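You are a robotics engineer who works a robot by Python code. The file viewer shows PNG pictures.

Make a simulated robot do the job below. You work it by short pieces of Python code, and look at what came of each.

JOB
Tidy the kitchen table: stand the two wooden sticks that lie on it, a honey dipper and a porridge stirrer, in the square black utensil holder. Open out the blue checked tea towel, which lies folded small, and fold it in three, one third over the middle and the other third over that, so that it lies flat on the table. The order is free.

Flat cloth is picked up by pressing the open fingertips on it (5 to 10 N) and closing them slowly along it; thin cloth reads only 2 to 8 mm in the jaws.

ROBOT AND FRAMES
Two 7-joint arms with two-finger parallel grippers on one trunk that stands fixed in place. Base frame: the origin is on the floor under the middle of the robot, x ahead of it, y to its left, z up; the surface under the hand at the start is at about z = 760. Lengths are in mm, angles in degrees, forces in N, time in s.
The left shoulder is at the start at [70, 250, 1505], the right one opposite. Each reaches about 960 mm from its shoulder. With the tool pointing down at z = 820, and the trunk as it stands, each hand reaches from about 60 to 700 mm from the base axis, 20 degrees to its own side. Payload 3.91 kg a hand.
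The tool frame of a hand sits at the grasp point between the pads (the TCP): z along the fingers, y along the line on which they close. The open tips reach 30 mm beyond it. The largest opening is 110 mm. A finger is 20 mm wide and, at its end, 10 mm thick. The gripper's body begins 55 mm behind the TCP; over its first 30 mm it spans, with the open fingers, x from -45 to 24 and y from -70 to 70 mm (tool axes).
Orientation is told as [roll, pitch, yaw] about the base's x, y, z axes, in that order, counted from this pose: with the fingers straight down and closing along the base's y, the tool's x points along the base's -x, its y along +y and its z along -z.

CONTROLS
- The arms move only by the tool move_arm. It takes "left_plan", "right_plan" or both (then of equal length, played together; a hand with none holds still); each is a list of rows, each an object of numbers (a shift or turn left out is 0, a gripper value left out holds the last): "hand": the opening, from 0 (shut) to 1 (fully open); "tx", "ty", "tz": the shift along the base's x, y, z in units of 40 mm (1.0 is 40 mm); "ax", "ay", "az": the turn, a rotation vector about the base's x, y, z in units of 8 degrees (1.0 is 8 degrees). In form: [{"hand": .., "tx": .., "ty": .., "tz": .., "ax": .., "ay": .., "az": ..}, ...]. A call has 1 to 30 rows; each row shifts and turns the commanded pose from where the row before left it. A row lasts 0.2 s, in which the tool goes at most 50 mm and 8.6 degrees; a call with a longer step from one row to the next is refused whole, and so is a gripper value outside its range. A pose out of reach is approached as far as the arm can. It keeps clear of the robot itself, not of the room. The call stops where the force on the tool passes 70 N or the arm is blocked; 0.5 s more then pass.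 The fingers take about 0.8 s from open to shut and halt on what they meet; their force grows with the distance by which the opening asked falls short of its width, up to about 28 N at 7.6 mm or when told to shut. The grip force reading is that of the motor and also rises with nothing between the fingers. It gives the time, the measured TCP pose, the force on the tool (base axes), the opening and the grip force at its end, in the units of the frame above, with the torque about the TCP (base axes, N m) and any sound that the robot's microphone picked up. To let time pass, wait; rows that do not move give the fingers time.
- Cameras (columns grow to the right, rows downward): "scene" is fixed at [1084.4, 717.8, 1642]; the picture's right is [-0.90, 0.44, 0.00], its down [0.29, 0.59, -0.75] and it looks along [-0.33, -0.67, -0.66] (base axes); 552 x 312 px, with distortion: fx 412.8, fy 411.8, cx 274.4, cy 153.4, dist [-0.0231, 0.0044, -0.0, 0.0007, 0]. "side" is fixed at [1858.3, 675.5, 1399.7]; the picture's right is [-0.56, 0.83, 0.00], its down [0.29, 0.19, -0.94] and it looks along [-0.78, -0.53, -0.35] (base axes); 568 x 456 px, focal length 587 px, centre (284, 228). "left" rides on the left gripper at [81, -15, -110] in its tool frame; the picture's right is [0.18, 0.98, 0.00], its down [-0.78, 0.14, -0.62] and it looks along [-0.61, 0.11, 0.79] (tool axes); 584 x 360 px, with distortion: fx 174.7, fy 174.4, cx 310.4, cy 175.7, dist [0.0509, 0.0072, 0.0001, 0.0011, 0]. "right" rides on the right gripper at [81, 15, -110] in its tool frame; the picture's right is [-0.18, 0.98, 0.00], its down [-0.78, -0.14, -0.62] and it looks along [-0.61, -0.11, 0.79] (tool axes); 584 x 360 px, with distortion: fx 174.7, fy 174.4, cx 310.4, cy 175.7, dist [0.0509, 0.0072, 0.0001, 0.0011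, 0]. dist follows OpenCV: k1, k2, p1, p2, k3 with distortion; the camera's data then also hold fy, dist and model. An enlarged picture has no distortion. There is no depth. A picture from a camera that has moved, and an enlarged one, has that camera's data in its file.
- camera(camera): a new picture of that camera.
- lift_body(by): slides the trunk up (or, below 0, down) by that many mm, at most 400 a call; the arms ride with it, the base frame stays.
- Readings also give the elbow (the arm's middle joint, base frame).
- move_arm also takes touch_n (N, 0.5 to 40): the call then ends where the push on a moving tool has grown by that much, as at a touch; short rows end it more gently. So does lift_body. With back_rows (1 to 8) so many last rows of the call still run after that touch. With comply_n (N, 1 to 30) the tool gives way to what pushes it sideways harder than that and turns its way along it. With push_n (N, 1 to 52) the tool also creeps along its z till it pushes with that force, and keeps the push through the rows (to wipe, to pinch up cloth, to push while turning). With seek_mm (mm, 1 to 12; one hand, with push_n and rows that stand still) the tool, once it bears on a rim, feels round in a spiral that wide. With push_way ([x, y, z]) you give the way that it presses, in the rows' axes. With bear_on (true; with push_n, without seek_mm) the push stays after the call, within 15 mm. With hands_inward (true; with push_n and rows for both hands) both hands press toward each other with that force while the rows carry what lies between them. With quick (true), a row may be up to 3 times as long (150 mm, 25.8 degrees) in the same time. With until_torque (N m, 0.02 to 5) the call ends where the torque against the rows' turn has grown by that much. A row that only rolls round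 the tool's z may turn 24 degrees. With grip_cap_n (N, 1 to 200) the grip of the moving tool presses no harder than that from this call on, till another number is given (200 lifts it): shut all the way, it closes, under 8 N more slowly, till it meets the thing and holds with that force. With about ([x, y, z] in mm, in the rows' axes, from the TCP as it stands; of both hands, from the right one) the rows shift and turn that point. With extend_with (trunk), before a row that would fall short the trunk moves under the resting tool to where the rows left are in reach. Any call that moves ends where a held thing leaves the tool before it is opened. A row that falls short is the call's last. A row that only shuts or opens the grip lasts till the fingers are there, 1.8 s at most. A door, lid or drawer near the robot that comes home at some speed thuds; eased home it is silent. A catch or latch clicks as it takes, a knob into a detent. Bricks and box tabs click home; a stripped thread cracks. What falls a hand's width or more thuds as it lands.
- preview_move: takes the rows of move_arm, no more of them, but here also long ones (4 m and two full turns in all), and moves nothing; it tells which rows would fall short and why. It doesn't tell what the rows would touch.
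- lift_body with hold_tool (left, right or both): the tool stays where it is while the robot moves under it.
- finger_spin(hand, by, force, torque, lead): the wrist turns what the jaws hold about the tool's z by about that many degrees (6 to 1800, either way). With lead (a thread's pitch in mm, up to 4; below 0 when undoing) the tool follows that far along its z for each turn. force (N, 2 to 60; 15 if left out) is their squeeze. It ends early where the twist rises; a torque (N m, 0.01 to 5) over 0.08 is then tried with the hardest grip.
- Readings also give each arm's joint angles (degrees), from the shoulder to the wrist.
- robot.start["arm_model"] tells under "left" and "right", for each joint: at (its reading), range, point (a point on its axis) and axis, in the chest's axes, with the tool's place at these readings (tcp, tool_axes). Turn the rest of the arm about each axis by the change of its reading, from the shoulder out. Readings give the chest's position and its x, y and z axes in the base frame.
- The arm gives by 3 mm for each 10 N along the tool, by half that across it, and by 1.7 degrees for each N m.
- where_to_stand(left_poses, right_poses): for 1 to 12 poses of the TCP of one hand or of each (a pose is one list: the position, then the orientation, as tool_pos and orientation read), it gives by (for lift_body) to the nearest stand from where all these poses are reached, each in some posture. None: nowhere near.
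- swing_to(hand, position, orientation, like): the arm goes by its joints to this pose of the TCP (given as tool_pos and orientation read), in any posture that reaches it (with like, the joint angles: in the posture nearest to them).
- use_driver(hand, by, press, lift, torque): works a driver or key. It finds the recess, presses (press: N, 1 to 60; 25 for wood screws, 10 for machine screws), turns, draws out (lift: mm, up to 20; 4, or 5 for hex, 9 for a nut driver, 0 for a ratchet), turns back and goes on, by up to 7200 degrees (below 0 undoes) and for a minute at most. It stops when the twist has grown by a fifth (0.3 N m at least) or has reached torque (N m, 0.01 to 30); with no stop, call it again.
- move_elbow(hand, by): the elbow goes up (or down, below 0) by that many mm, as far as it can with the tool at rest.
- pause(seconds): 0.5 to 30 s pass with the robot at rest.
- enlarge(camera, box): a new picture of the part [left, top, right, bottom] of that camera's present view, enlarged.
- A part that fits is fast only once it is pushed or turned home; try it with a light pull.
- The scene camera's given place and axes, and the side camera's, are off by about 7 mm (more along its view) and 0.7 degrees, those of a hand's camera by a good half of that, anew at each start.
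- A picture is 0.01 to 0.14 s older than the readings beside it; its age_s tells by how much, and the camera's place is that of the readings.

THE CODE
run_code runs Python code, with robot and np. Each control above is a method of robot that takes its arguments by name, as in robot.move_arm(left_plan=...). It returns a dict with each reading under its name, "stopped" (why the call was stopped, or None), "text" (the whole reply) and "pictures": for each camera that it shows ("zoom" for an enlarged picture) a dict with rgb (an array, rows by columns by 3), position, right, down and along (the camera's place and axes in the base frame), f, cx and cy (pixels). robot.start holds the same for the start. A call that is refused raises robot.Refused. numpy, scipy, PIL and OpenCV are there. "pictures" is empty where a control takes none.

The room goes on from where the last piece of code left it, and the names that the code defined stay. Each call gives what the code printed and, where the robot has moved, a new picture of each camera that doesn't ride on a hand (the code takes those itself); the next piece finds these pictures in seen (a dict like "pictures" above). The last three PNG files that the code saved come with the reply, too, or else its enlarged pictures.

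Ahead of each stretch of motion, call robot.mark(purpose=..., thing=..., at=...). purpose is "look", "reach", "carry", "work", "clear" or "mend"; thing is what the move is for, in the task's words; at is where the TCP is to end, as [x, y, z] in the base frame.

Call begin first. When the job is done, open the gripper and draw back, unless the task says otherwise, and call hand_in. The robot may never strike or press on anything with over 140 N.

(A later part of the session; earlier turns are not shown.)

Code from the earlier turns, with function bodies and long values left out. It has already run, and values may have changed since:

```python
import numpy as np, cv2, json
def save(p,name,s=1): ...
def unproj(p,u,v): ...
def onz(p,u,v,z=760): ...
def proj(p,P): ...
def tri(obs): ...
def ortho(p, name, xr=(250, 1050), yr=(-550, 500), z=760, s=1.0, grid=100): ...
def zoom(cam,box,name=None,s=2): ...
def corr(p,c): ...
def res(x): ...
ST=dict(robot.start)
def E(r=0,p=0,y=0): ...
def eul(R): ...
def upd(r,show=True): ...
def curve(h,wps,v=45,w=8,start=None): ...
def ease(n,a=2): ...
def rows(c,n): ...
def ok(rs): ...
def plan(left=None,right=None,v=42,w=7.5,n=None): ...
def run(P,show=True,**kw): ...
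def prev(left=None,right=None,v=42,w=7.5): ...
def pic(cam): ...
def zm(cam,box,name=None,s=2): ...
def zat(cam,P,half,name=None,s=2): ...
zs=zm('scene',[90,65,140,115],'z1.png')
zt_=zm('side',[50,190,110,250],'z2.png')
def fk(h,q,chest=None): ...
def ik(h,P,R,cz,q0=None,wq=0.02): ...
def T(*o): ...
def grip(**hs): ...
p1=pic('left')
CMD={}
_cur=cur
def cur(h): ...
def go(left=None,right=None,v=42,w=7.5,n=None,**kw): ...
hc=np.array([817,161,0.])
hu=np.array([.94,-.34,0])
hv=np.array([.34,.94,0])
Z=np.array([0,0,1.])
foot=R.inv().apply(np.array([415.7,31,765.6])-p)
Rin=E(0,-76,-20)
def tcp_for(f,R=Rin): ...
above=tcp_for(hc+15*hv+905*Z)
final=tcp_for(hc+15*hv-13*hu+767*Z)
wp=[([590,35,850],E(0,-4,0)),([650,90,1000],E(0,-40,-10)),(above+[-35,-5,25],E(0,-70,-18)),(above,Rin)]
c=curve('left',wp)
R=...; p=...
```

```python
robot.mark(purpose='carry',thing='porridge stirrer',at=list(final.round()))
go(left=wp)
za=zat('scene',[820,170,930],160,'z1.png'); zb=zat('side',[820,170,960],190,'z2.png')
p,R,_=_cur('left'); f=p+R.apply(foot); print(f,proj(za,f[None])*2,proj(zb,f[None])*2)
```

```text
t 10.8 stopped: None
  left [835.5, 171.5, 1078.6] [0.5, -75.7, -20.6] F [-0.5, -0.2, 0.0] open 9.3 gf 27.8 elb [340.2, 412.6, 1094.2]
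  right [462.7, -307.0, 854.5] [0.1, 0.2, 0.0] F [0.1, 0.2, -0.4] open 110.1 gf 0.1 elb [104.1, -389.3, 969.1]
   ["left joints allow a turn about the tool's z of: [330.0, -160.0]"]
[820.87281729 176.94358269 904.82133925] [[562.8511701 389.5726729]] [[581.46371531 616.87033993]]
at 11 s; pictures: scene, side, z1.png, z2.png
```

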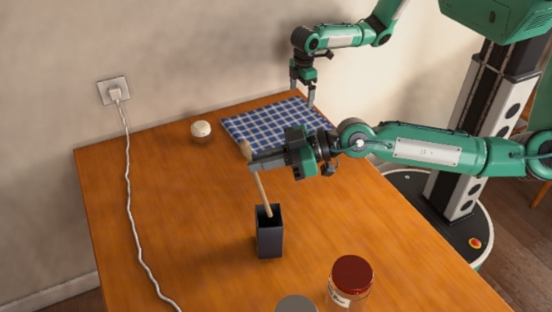

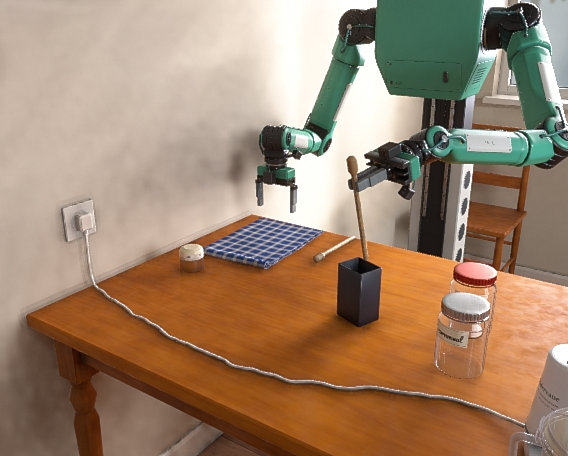

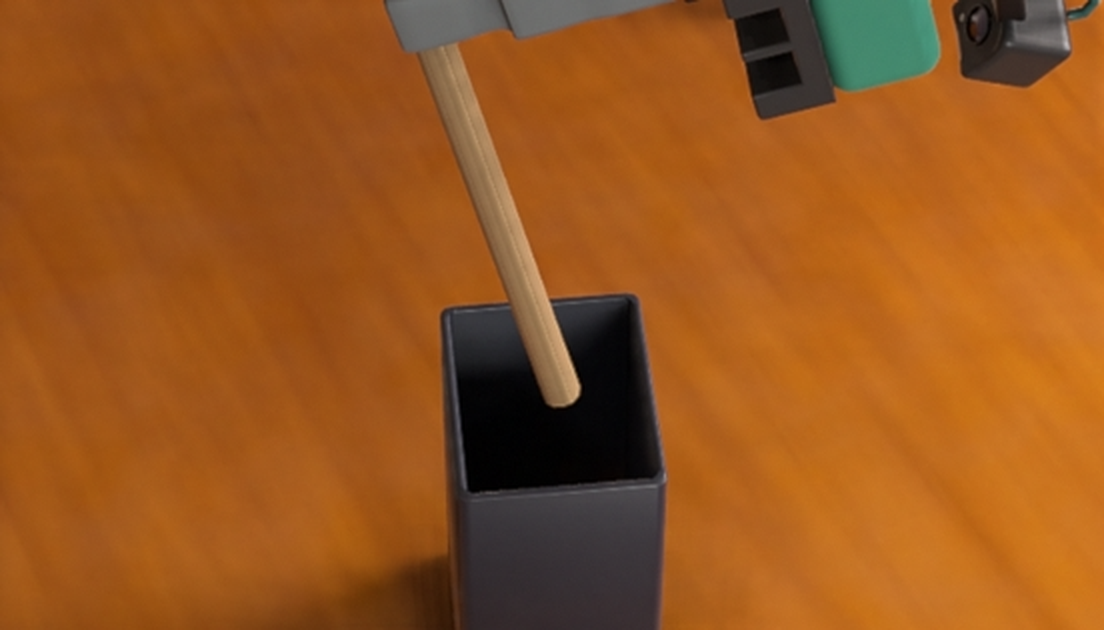

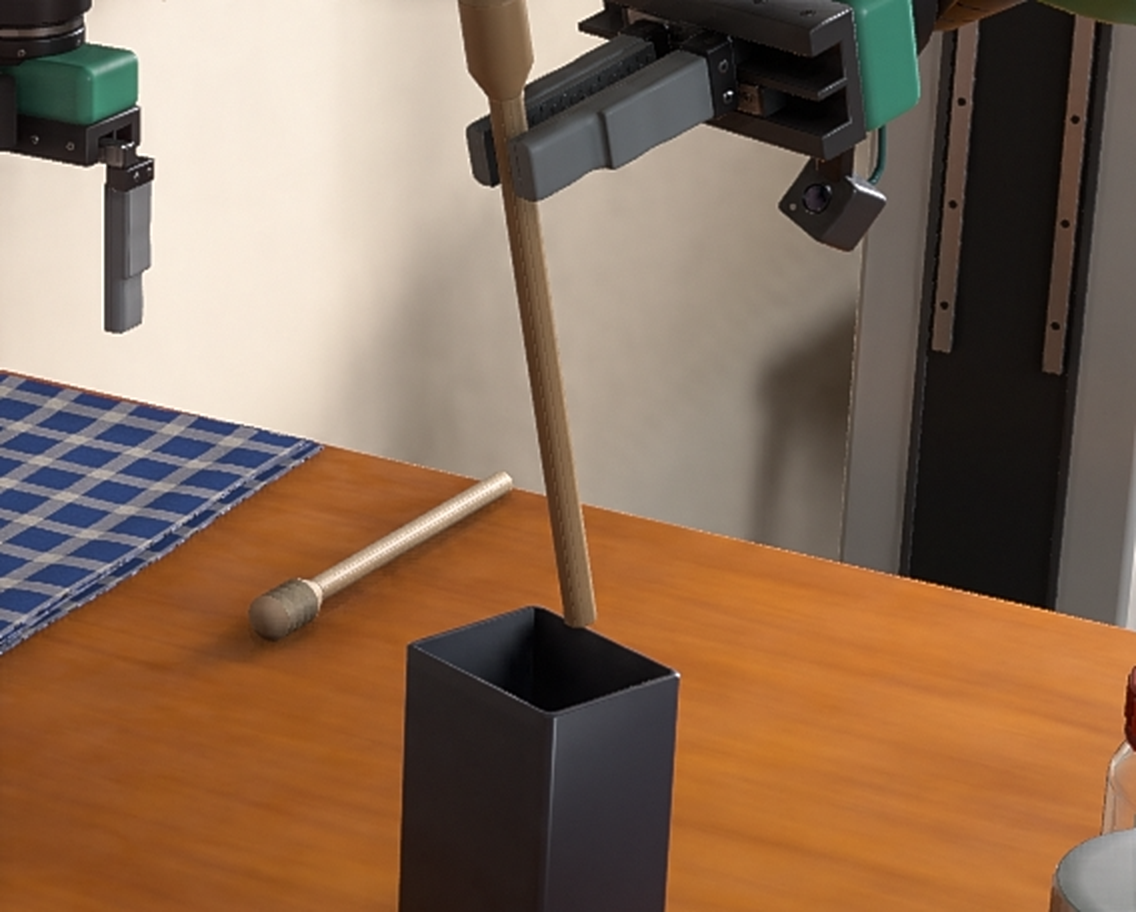

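```python
go(left=[(tcp_for(hc+15*hv-12*hu+775*Z),Rin)],v=30)
go(left=[(tcp_for(hc+15*hv-13*hu+760*Z),Rin)],v=3,touch_n=2)
p,R,_=_cur('left'); print(p+R.apply(foot))
za=zat('scene',[820,170,900],160,'z1.png')
```

```text
t 12.7 stopped: None
  left [824.2, 175.2, 948.0] [0.3, -75.7, -20.3] F [-0.6, -0.4, 0.7] open 9.3 gf 28.2 elb [306.3, 378.9, 1052.2]
  right [462.8, -307.0, 854.4] [0.1, 0.2, 0.0] F [-0.7, -0.3, -1.2] open 110.1 gf 0.1 elb [105.7, -383.8, 969.9]
   ["left joints allow a turn about the tool's z of: [340.0, -200.0]"]
t 14.4 stopped: stopped in row 6 (left hand): the force on the tool changed by as much as was asked; the commanded pose now lies on the row's line, as far along as the tool got
  left [823.7, 174.8, 940.2] [0.1, -75.7, -20.1] F [0.5, -0.3, 0.9] open 9.3 gf 28.1 elb [309.7, 374.3, 1048.9]
  right [462.9, -307.1, 854.3] [0.1, 0.2, 0.0] F [0.0, 0.2, -1.0] open 110.1 gf 0.1 elb [105.7, -383.8, 969.9]
   ["left joints allow a turn about the tool's z of: [340.0, -200.0]", "stopped in row 6 (left hand): the force on the tool changed by as much as was asked; the commanded pose now lies on the row's line, as far along as the tool got"]
[808.95823495 179.93382046 766.42159441]
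at 14 s; pictures: scene, side, z1.png
```

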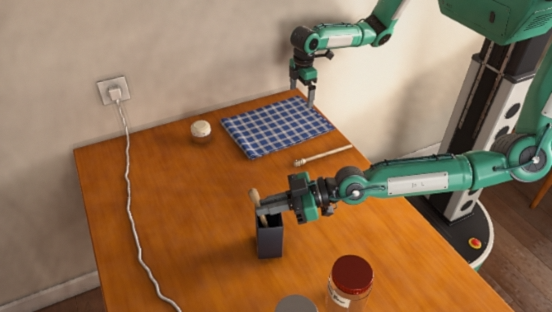

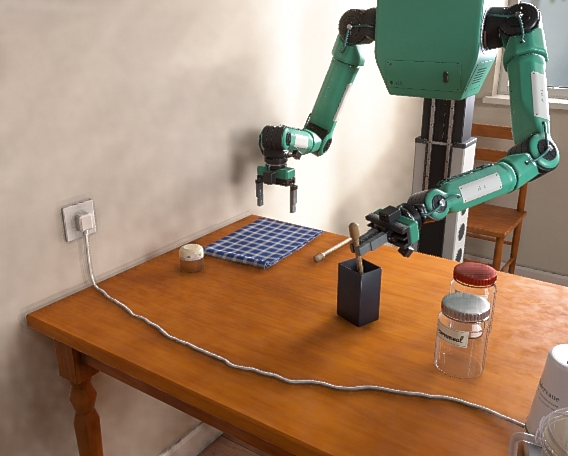

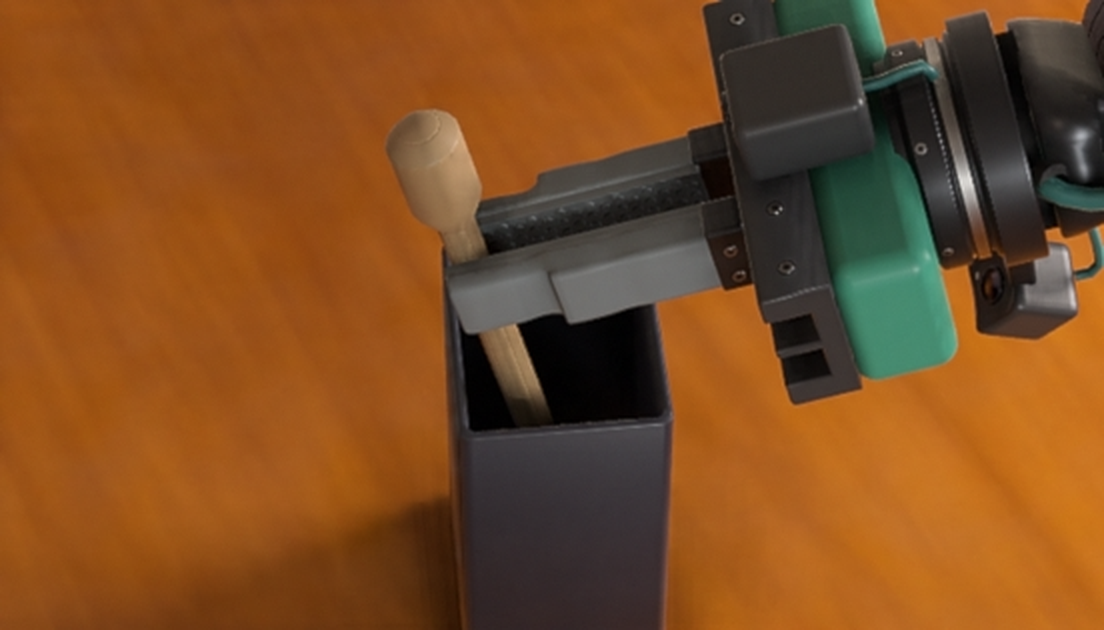

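```python
robot.mark(purpose='clear',thing='porridge stirrer',at=[760,185,960])
grip(left=0.3)
robot.mark(purpose='reach',thing='honey dipper',at=[562,-70,792])
p,R,_=cur('left'); tz=R.apply([0,0,-1])
go(left=[(p-60*tz+[0,0,5],Rin),([660,90,945],E(0,-40,-10)),([575,-50,870],E(0,-5,-1)),([562,-70,822],E(0,0,-0.4))])
p1=pic('left'); ortho(p1,'o1.png',xr=(400,700),yr=(-200,100),z=770,s=2.5,grid=50)
za=zat('scene',[820,170,900],160,'z1.png'); zb=zat('side',[820,170,900],190,'z2.png')
```

```text
t 15.6 stopped: None
  left [822.1, 175.3, 939.8] [0.1, -75.6, -20.2] F [-0.4, -0.2, 0.2] open 32.5 gf 0.1 elb [306.4, 374.2, 1045.0]
  right [462.8, -307.0, 854.4] [0.1, 0.2, 0.0] F [-0.1, 0.3, 0.9] open 110.1 gf 0.0 elb [105.7, -383.8, 969.9]
   ["left joints allow a turn about the tool's z of: [340.0, -200.0]"]
t 19.9 stopped: None
  left [560.9, -71.6, 823.0] [0.3, -0.4, -0.7] F [0.6, -0.6, 0.3] open 32.5 gf 0.0 elb [275.6, 168.9, 1009.4]
  right [462.4, -309.0, 854.0] [0.2, 0.2, 0.0] F [-0.3, -0.4, -0.4] open 110.1 gf 0.1 elb [106.8, -390.6, 970.8]
   ["left joints allow a turn about the tool's z of: [240.0, -10.0]"]
at 20 s; pictures: scene, side, o1.png, z1.png, z2.png
```

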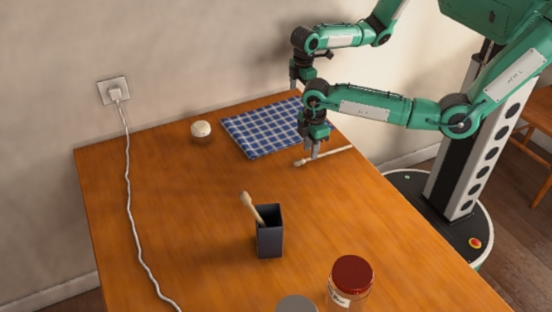

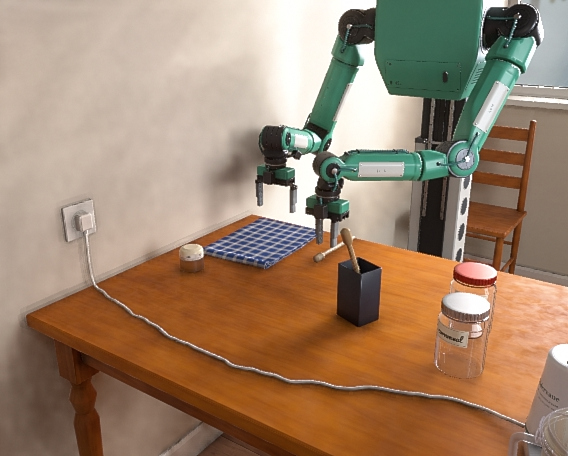

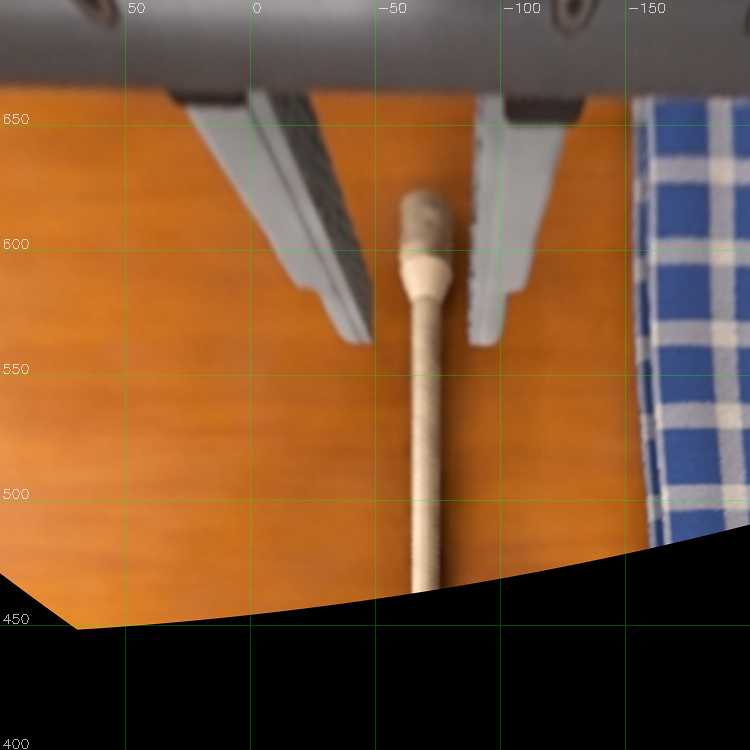

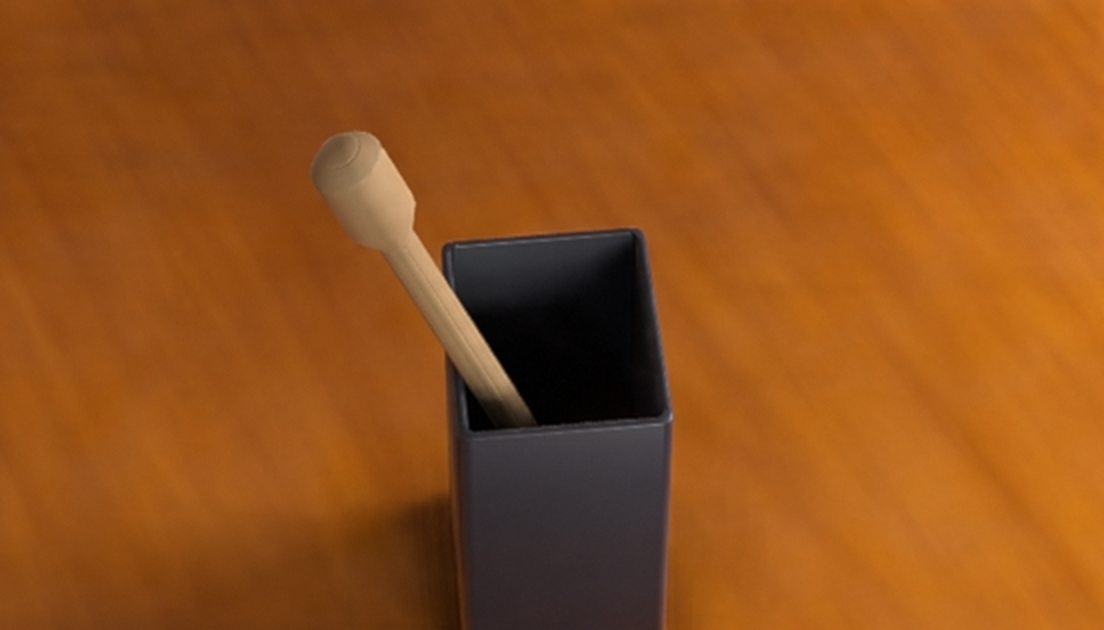

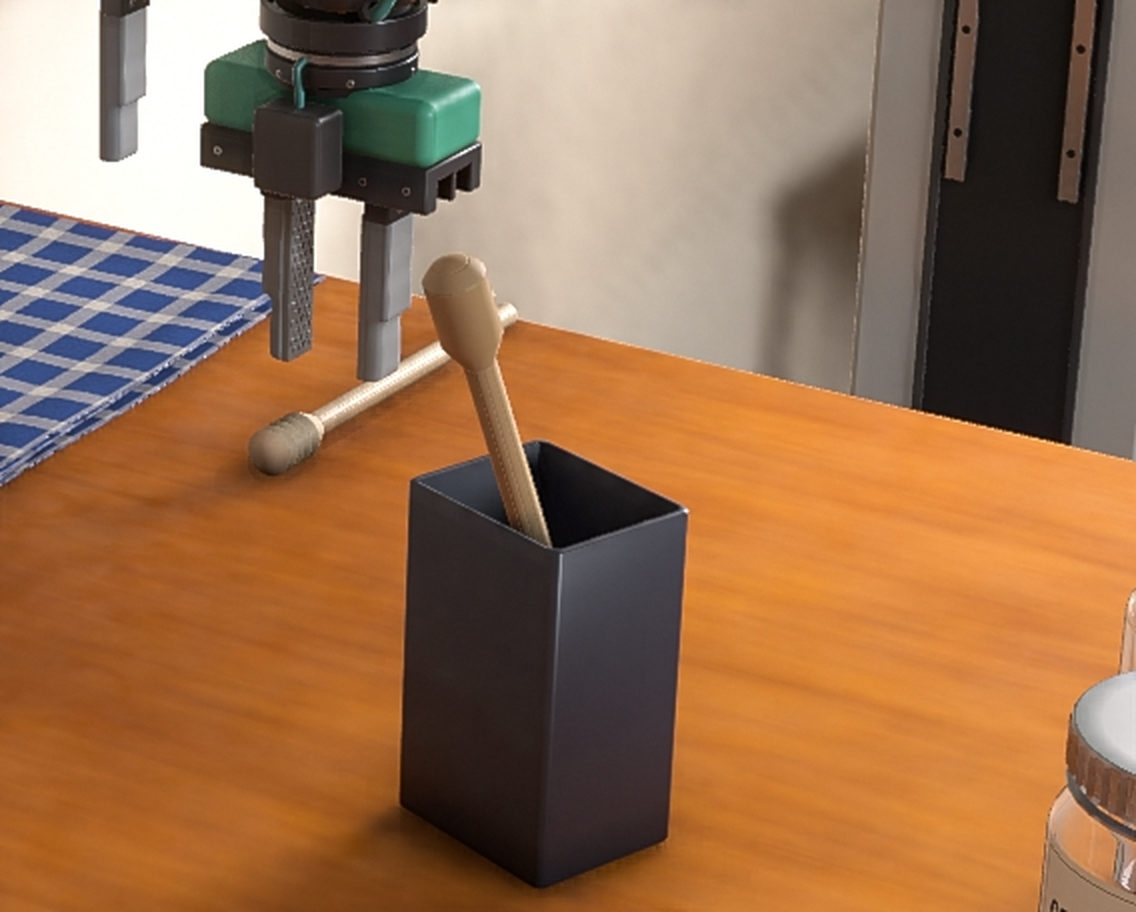

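```python
X,e=T((za,398,240),(zb,481,366)); print('stirrer neck',X,(X-hc)@hu,(X-hc)@hv)
go(left=[([563,-69.5,792.5],E(0,0,0))],v=20)
grip(left=0)
p,R,_=_cur('left'); foot=R.inv().apply(np.array([405.6,p[1],765.3])-p); print(foot)
above=tcp_for(hc-16*hv+905*Z); final=tcp_for(hc-16*hv-13*hu+767*Z)
robot.mark(purpose='carry',thing='honey dipper',at=list(final.round()))
if 6<ST['left_opening']<14:
    go(left=[([565,-64,850],E(0,-4,0)),([635,25,990],E(0,-40,-10)),(above+[-35,-8,22],E(0,-70,-18)),(above,Rin)])
za=zat('scene',[820,150,930],160,'z1.png'); zb=zat('side',[820,150,960],190,'z2.png')
p,R,_=_cur('left'); f=p+R.apply(foot); print(f,proj(za,f[None])*2,proj(zb,f[None])*2)
```

```text
stirrer neck [864.27117543 158.8110043  945.89539051] 45.17916343890892 14.01454368893078
t 20.7 stopped: None
  left [564.2, -70.1, 793.4] [0.1, -0.3, 0.0] F [0.7, -1.0, 0.5] open 32.5 gf 0.1 elb [279.2, 168.1, 1012.3]
  right [462.6, -309.1, 854.0] [0.2, 0.2, 0.0] F [-1.1, 0.1, -0.3] open 110.1 gf 0.0 elb [106.8, -388.5, 972.7]
   ["left joints allow a turn about the tool's z of: [240.0, -10.0]"]
t 21.2 stopped: None
  left [564.1, -70.5, 793.3] [0.2, -0.2, 0.0] F [-0.6, 1.0, 0.0] open 9.4 gf 28.0 elb [273.9, 168.6, 1012.0]
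  right [462.5, -309.0, 853.9] [0.2, 0.2, 0.0] F [0.8, -0.4, -0.3] open 110.1 gf 0.0 elb [104.3, -387.1, 967.9]
   ["left joints allow a turn about the tool's z of: [240.0, -10.0]"]
[-1.58596773e+02 -9.58063776e-02 -2.74463940e+01]
t 25.3 stopped: None
  left [824.0, 141.4, 1064.6] [0.7, -76.4, -20.5] F [-0.3, 0.2, -0.1] open 9.4 gf 27.9 elb [319.5, 368.1, 1055.6]
  right [462.4, -308.5, 854.2] [0.1, 0.2, 0.0] F [-0.7, 0.5, 0.7] open 110.1 gf 0.0 elb [104.0, -388.9, 970.8]
   ["left joints allow a turn about the tool's z of: [330.0, -120.0]"]
[814.13940966 145.3424304  903.99652556] [[568.1131397  361.59970713]] [[560.60150531 606.7534489 ]]
at 25 s; pictures: scene, side, z1.png, z2.png
```

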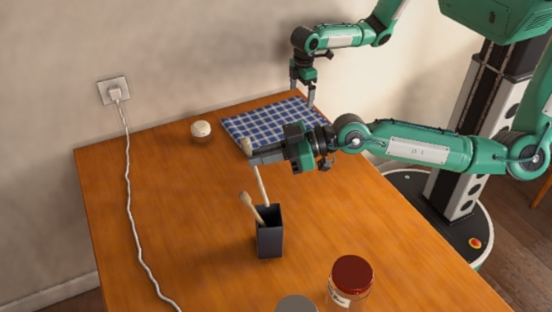

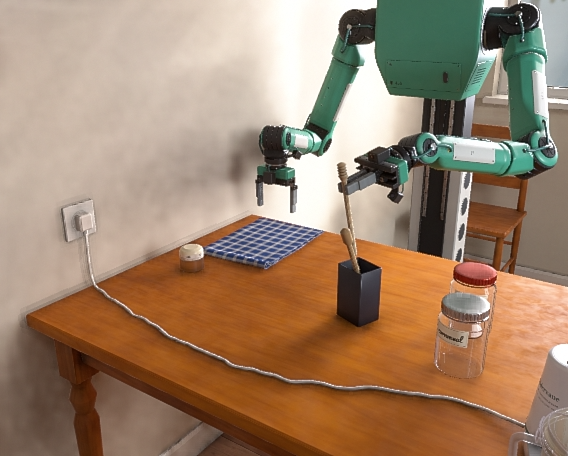

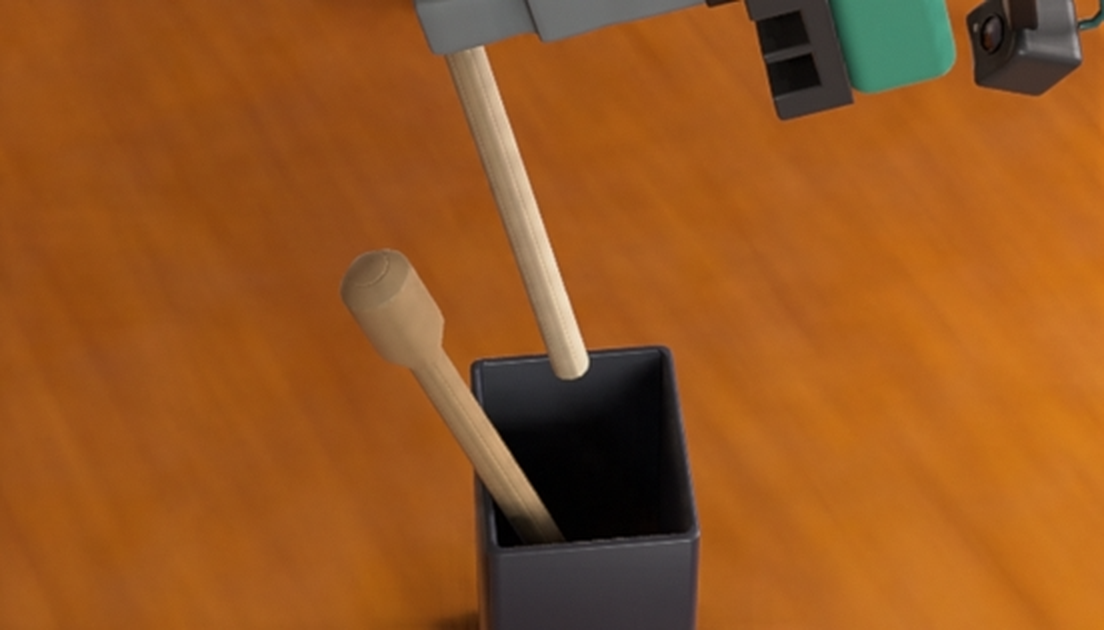

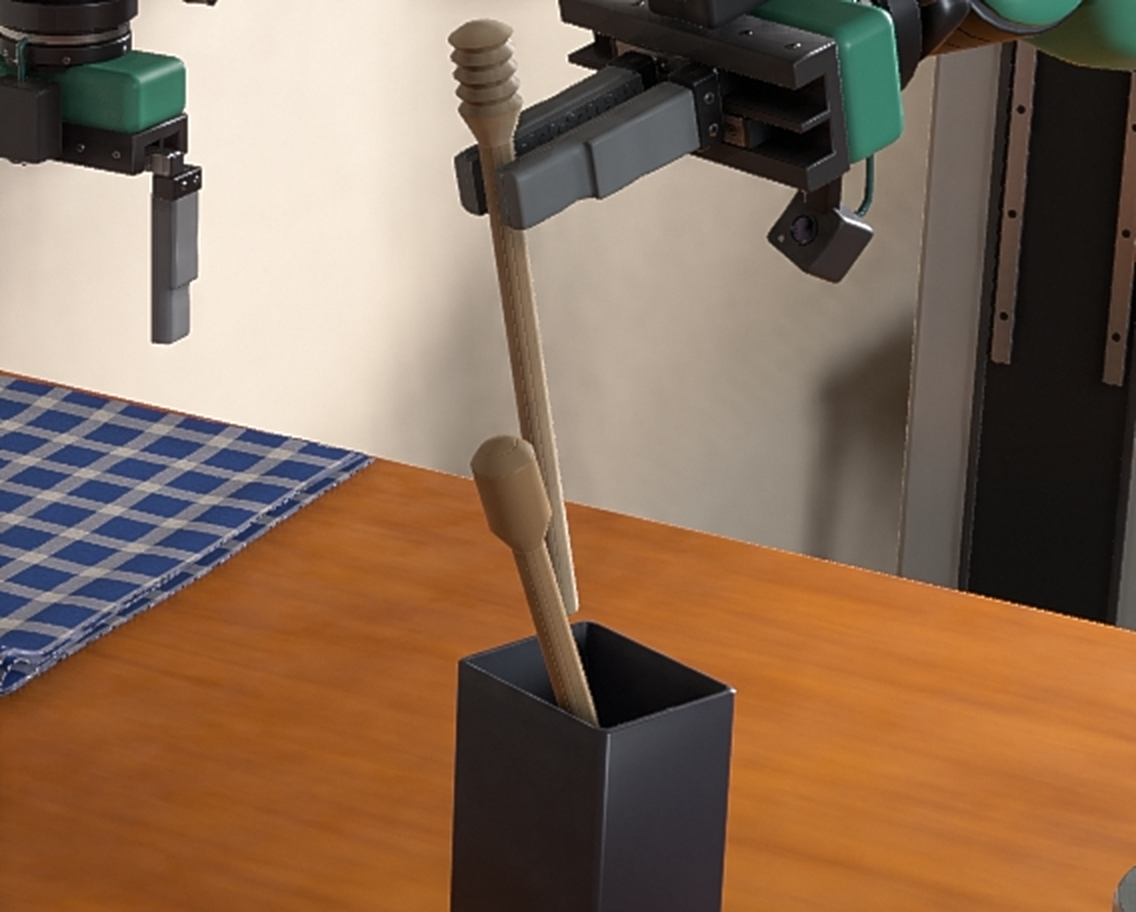

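```python
go(left=[(tcp_for(hc-16*hv-12*hu+773*Z),Rin)],v=30,)
r=go(left=[(tcp_for(hc-16*hv-13*hu+762*Z),Rin)],v=3,touch_n=2)
p,R,_=_cur('left'); f=p+R.apply(foot); print(f)
if f[2]<770:
    robot.mark(purpose='clear',thing='honey dipper',at=[740,165,945])
    grip(left=0.2)
    p,R,_=cur('left'); tz=R.apply([0,0,-1])
    go(left=[(p-75*tz+[0,0,5],Rin)])
za=zat('scene',[820,150,900],160,'z1.png'); zb=zat('side',[820,150,900],190,'z2.png')
p2=pic('right'); save(p2,'r.png',2)
```

```text
t 27.8 stopped: None
  left [810.0, 145.2, 933.0] [0.7, -76.4, -20.6] F [-0.1, 0.2, -0.3] open 9.4 gf 27.9 elb [291.1, 340.4, 1025.7]
  right [462.5, -308.5, 854.2] [0.1, 0.2, 0.0] F [-0.3, -0.4, -0.7] open 110.1 gf 0.1 elb [104.6, -388.0, 968.4]
   ["left joints allow a turn about the tool's z of: [330.0, -160.0]"]
t 29.4 stopped: stopped in row 6 (left hand): the force on the tool changed by as much as was asked; the commanded pose now lies on the row's line, as far along as the tool got
  left [812.1, 145.2, 925.8] [0.7, -76.4, -20.5] F [0.8, -0.1, 0.4] open 9.4 gf 27.8 elb [294.4, 344.4, 1023.1]
  right [462.5, -308.5, 854.1] [0.1, 0.2, 0.0] F [-0.6, 0.0, 0.0] open 110.1 gf 0.1 elb [104.6, -388.0, 968.4]
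   ["left joints allow a turn about the tool's z of: [330.0, -160.0]", "stopped in row 6 (left hand): the force on the tool changed by as much as was asked; the commanded pose now lies on the row's line, as far along as the tool got"]
[802.23940966 149.1424304  765.19652556]
t 30.0 stopped: None
  left [811.6, 143.9, 925.1] [0.8, -76.5, -20.7] F [0.0, 0.3, 0.3] open 21.6 gf 0.0 elb [291.0, 341.1, 1021.9]
  right [462.5, -308.5, 854.2] [0.1, 0.2, 0.0] F [0.3, 0.0, 0.5] open 110.1 gf 0.0 elb [104.6, -388.0, 968.4]
   ["left joints allow a turn about the tool's z of: [330.0, -160.0]"]
t 31.5 stopped: None
  left [741.4, 169.8, 948.3] [0.7, -75.8, -20.6] F [0.8, -0.1, 0.0] open 21.6 gf 0.1 elb [227.1, 386.2, 1000.1]
  right [460.7, -308.9, 854.7] [0.1, 0.2, 0.0] F [-0.8, -0.9, -0.3] open 110.1 gf 0.0 elb [105.4, -388.9, 973.6]
   ["left joints allow a turn about the tool's z of: [320.0, -130.0]"]
at 32 s; pictures: scene, side, z1.png, z2.png, r.png
```

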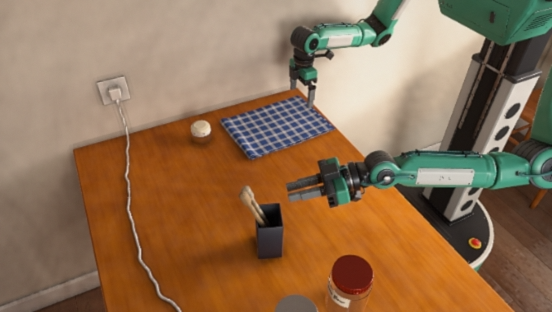

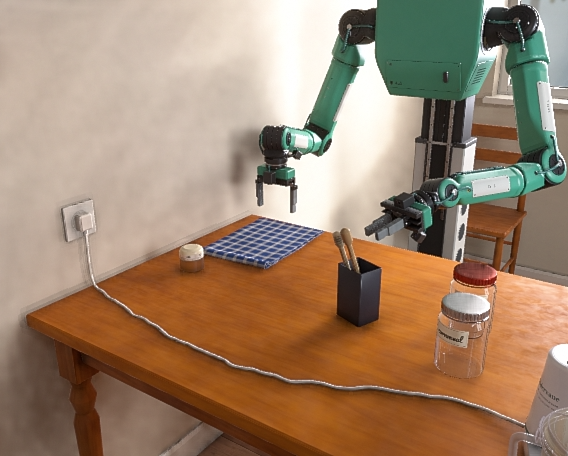

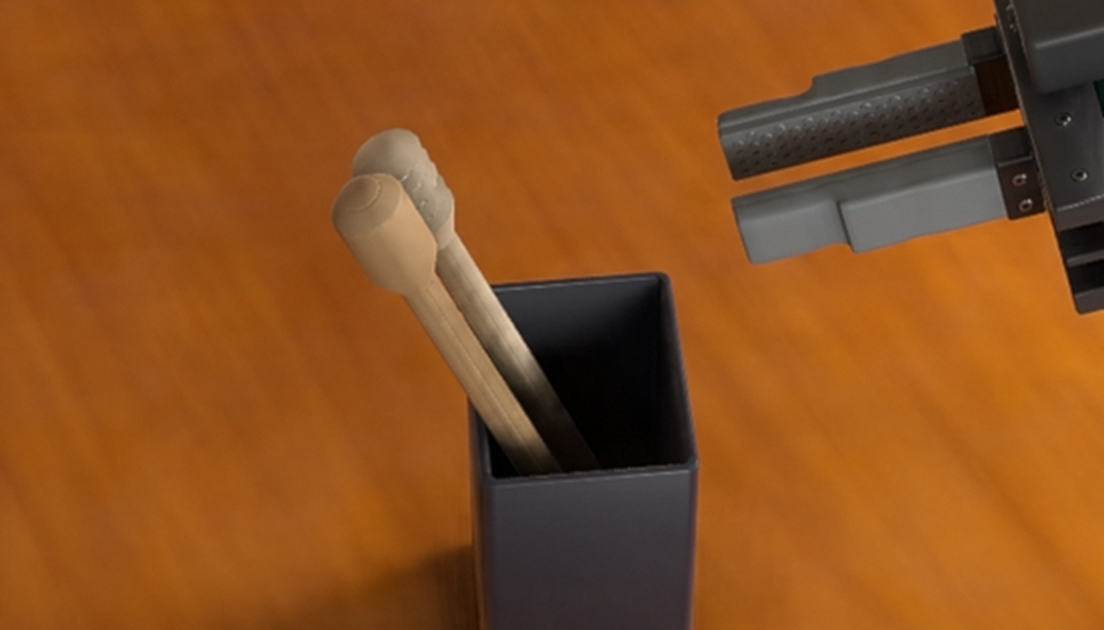

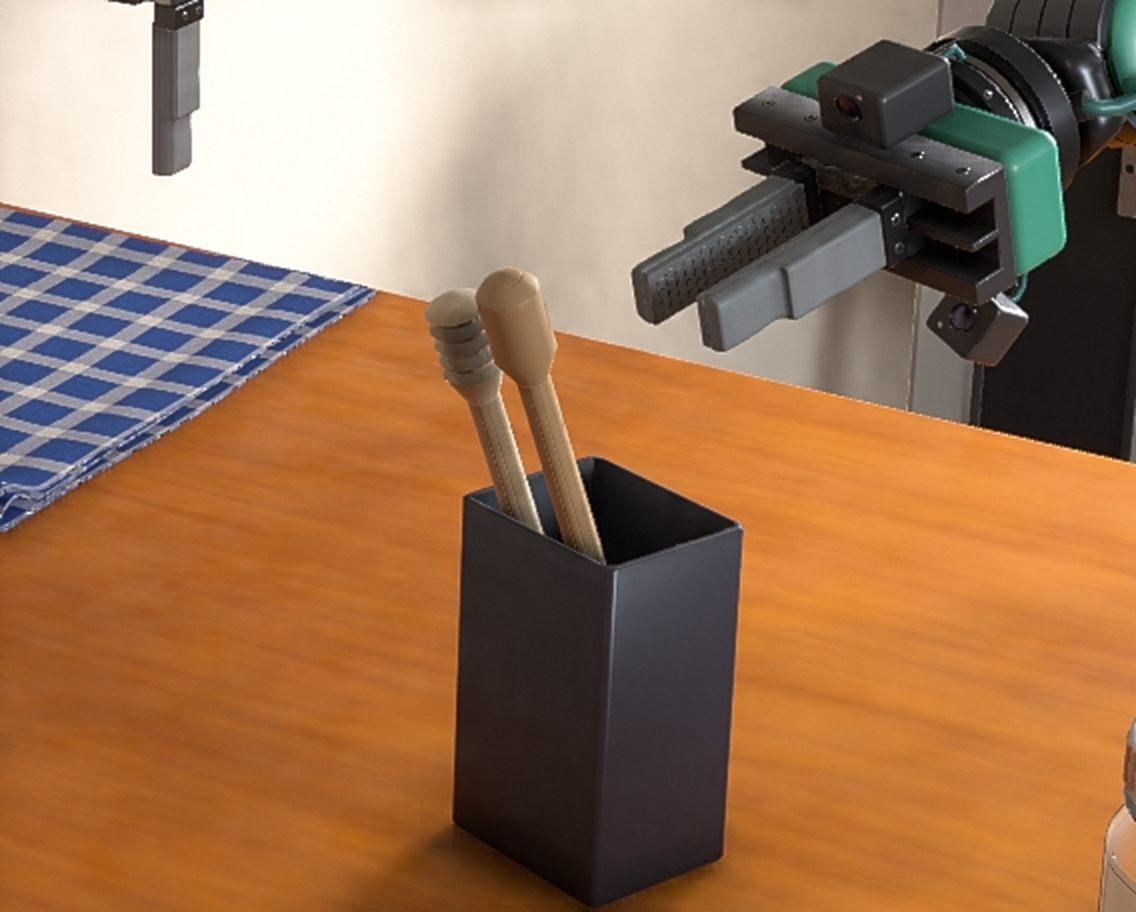

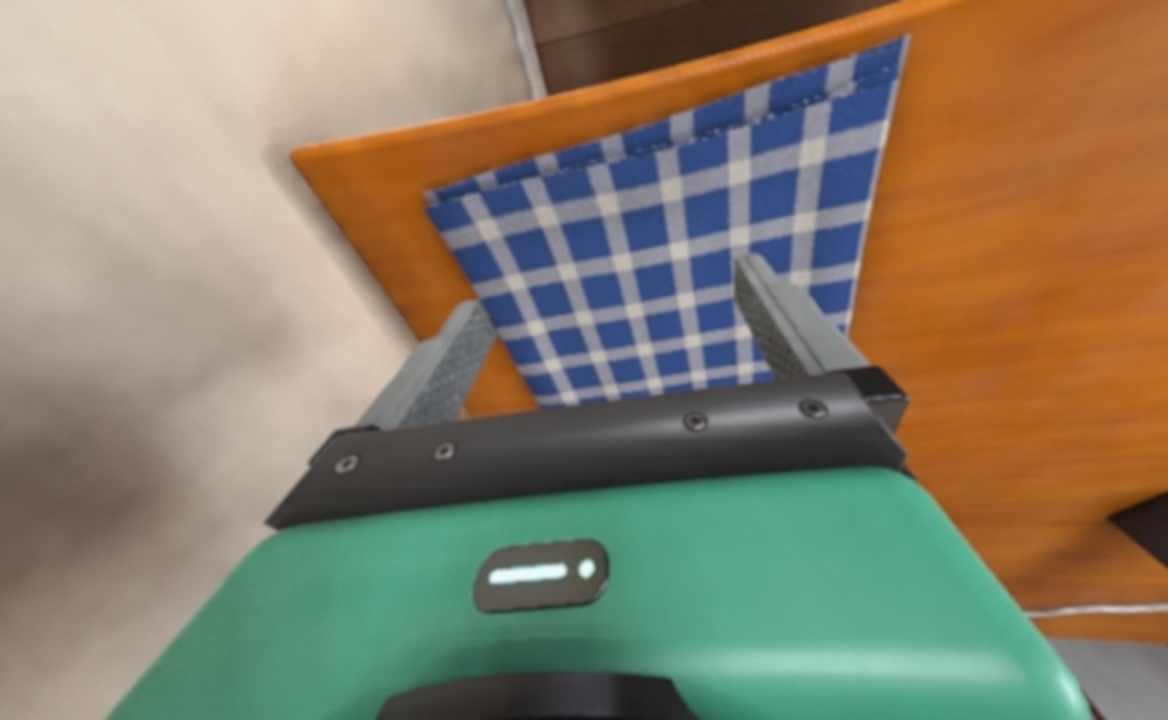

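```python
z1=zat('right',[425,-195,765],60,'z1.png')
z2=zat('scene',[425,-195,765],60,'z2.png')
z3=zat('side',[440,-185,765],70,'z3.png')
```

```text
at 32 s; pictures: z1.png, z2.png, z3.png
```

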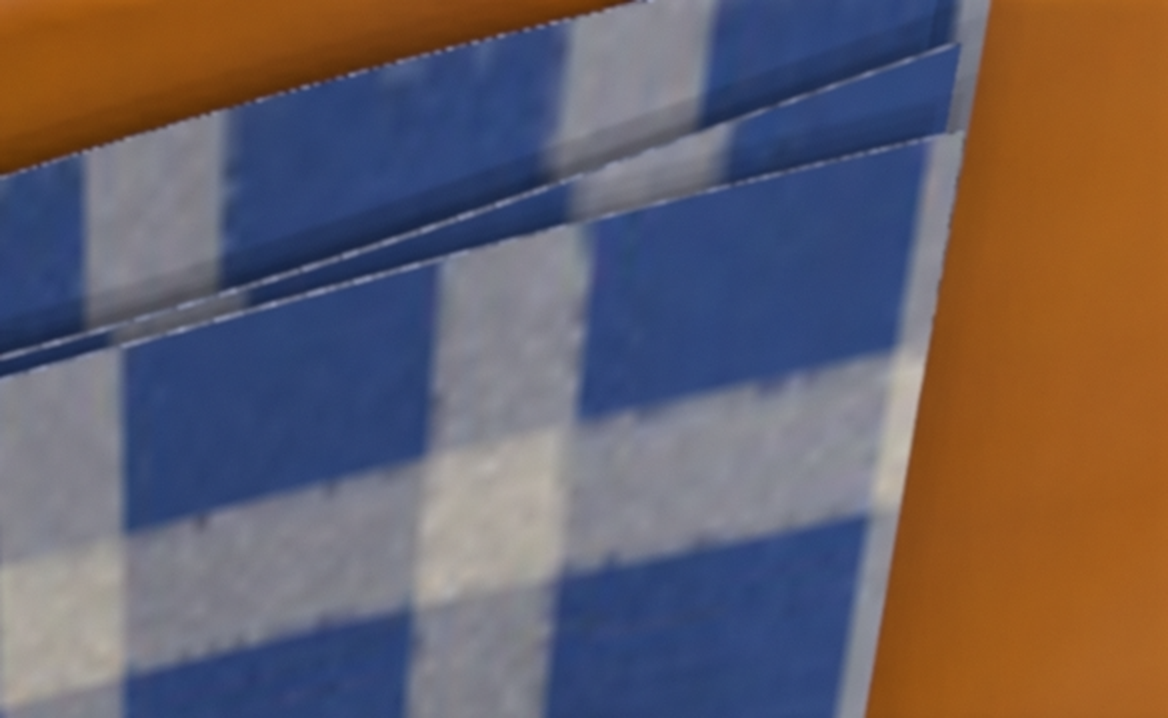

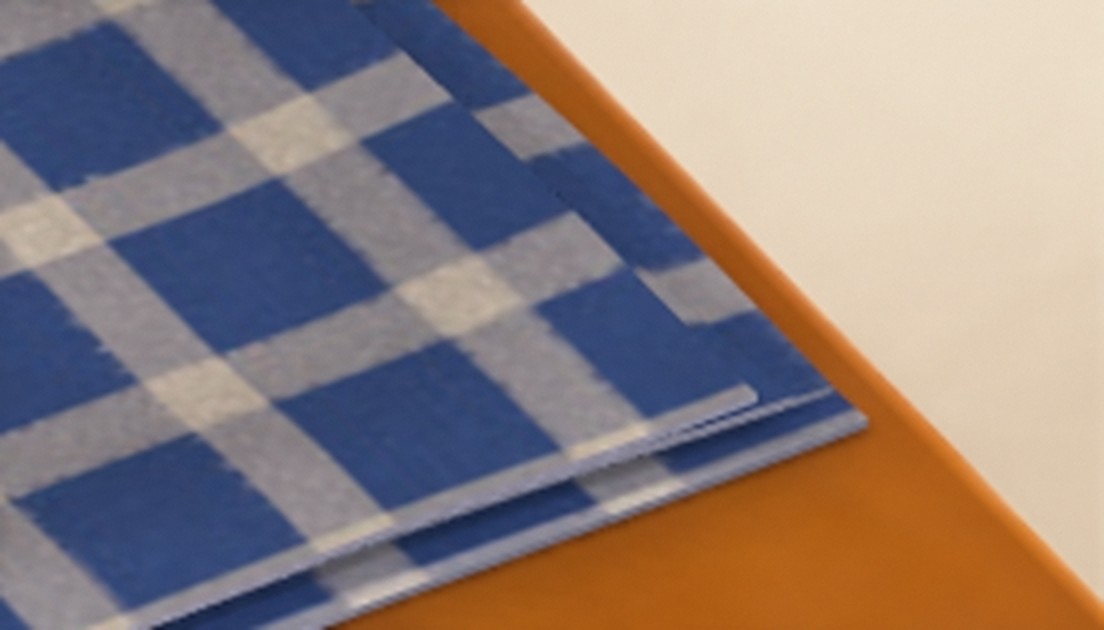

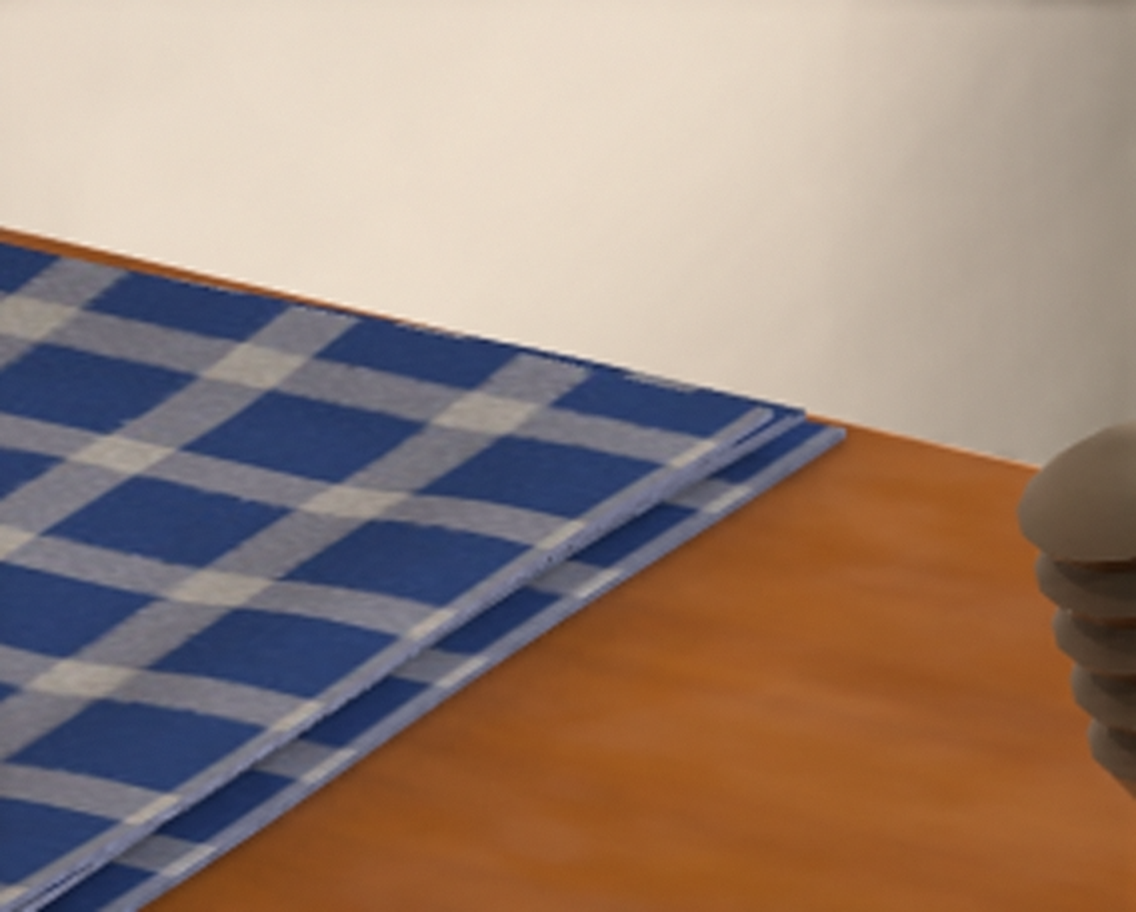

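```python
print('L4 corner',T((z1,963,131),(z2,757,394),(z3,772,412)))
print('L3 corner',T((z1,961,44),(z2,835,392),(z3,806,411)))
print('cross1',T((z1,490,518),(z2,462,293),(z3,492,413)))
print('cross2',T((z1,55,622),(z2,293,133),(z3,256,363)))
print('L1/2 corner',T((z2,868,421),(z3,846,431)))
for P,R in [([440,-200,792],E(0,0,0)),([440,-200,792],E(0,0,45)),([440,-200,792],E(0,0,90)),([440,-200,792],E(0,0,-45)),([500,-300,950],E(0,0,0)),([500,-300,950],E(0,-30,0)),([500,-280,1050],E(0,-45,0))]:
    print(P,eul(R),*ik('right',np.array(P),R,1345))
for P,R in [([440,-200,792],E(0,0,0)),([440,-200,792],E(0,0,-45)),([440,-200,792],E(0,0,-90)),([440,-200,792],E(-25,0,-90))]:
    print('L',P,eul(R),*ik('left',np.array(P),R,1345))
```

```text
L4 corner (array([ 414.51258761, -172.85811306,  766.86142038]), [array([-0.6,  0.8]), array([1.4, 2.1]), array([-1.2, -1.2])])
L3 corner (array([ 407.46831203, -171.97817649,  764.98406202]), [array([ 12.7, -17.9]), array([-9.2,  3.2]), array([-0.9, -1.3])])
cross1 (array([ 434.11843829, -202.57997341,  766.61013761]), [array([ 2. , -1.1]), array([1.7, 2.5]), array([-3. , -1.1])])
cross2 (array([ 435.73530081, -236.48919357,  766.51752599]), [array([ 1.3, -0.4]), array([1.2, 1. ]), array([-1.7, -0.2])])
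L1/2 corner (array([ 401.5846326 , -169.57008761,  760.90217296]), [array([0.9, 2. ]), array([-1.1, -1.1])])
[440, -200, 792] [np.float64(0.0), np.float64(0.0), np.float64(0.0)] [  0.  12. -19. 101.  12. -98.  20.] 0.0 [  93. -325.  953.]
[440, -200, 792] [np.float64(0.0), np.float64(0.0), np.float64(45.0)] [  5.  21. -29. 101.  21. -94. -14.] 0.0 [ 119. -385.  972.]
[440, -200, 792] [np.float64(0.0), np.float64(0.0), np.float64(90.0)] [ 10.  28. -39. 101.  28. -91. -51.] 0.0 [ 147. -427.  995.]
[440, -200, 792] [np.float64(0.0), np.float64(0.0), np.float64(-45.0)] [ -2.   0.  -8. 101.   0. -99.  53.] 0.0 [  75. -250.  945.]
[500, -300, 950] [np.float64(0.0), np.float64(0.0), np.float64(0.0)] [  16.   30.  -18.  109.   36. -112.   27.] 0.0 [ 183. -447. 1016.]
[500, -300, 950] [np.float64(0.0), np.float64(-30.0), np.float64(0.0)] [ -2.  21.  -5. 122.  15. -87.  15.] 0.0 [  76. -389.  970.]
[500, -280, 1050] [np.float64(0.0), np.float64(-45.0), np.float64(0.0)] [ -1.  20.  -5. 134.  10. -86.  17.] 0.0 [  83. -383.  968.]
L [440, -200, 792] [np.float64(0.0), np.float64(0.0), np.float64(0.0)] [ 22. -20. -52.  60.   6. -89.  54.] 0.0 [ 223.   99. 1008.]
L [440, -200, 792] [np.float64(0.0), np.float64(0.0), np.float64(-45.0)] [ 25. -18. -56.  60.  11. -89.  12.] 0.0 [ 237.  108. 1011.]
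L [440, -200, 792] [np.float64(0.0), np.float64(0.0), np.float64(-90.0)] [ 31. -15. -67.  60.  23. -86. -26.] 0.0 [ 273.  128. 1023.]
L [440, -200, 792] [np.float64(-25.0), np.float64(0.0), np.float64(-90.0)] [ 45. -20. -77.  37.  63. -86. -34.] 0.2 [ 333.   95. 1087.]
at 32 s; pictures: none, as the robot has not moved
```

```python
robot.mark(purpose='reach',thing='tea towel, top corner',at=[428,-208,794])
go(right=[([435,-225,835],E(0,0,2),0.45),([428,-208,802],E(0,0,3),0.4)],
   left=[([640,140,950],E(0,-50,-15),0.3),([480,80,900],E(0,-10,-10),0.4)])
r=go(right=[([428,-208,786],E(0,0,3))],v=2,touch_n=3)
z1=zat('right',[425,-205,765],70,'z1.png')
z2=zat('scene',[425,-205,775],70,'z2.png')
z3=zat('side',[430,-205,775],70,'z3.png')
```

```text
t 35.0 stopped: None
  left [482.0, 83.3, 901.2] [0.0, -9.9, -10.0] F [0.4, 0.7, 0.8] open 43.6 gf 0.1 elb [184.7, 323.2, 966.5]
  right [429.2, -207.1, 804.0] [0.0, 0.2, 2.9] F [0.1, 1.1, 0.1] open 44.0 gf 0.1 elb [85.2, -340.2, 954.3]
   ["left joints allow a turn about the tool's z of: [270.0, -80.0]", "right joints allow a turn about the tool's z of: [80.0, -240.0]"]
t 36.9 stopped: stopped in row 7 (right hand): the force on the tool changed by as much as was asked; the commanded pose now lies on the row's line, as far along as the tool got
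  left [481.9, 83.3, 901.3] [0.0, -9.9, -10.0] F [0.4, -0.6, -0.5] open 43.6 gf 0.1 elb [184.7, 323.2, 966.5]
  right [429.5, -209.1, 795.6] [0.0, 0.2, 2.9] F [0.5, 0.1, 1.1] open 44.0 gf 0.1 elb [83.6, -343.3, 954.3]
   ["right joints allow a turn about the tool's z of: [80.0, -240.0]", "stopped in row 7 (right hand): the force on the tool changed by as much as was asked; the commanded pose now lies on the row's line, as far along as the tool got"]
at 37 s; pictures: scene, side, z1.png, z2.png, z3.png
```

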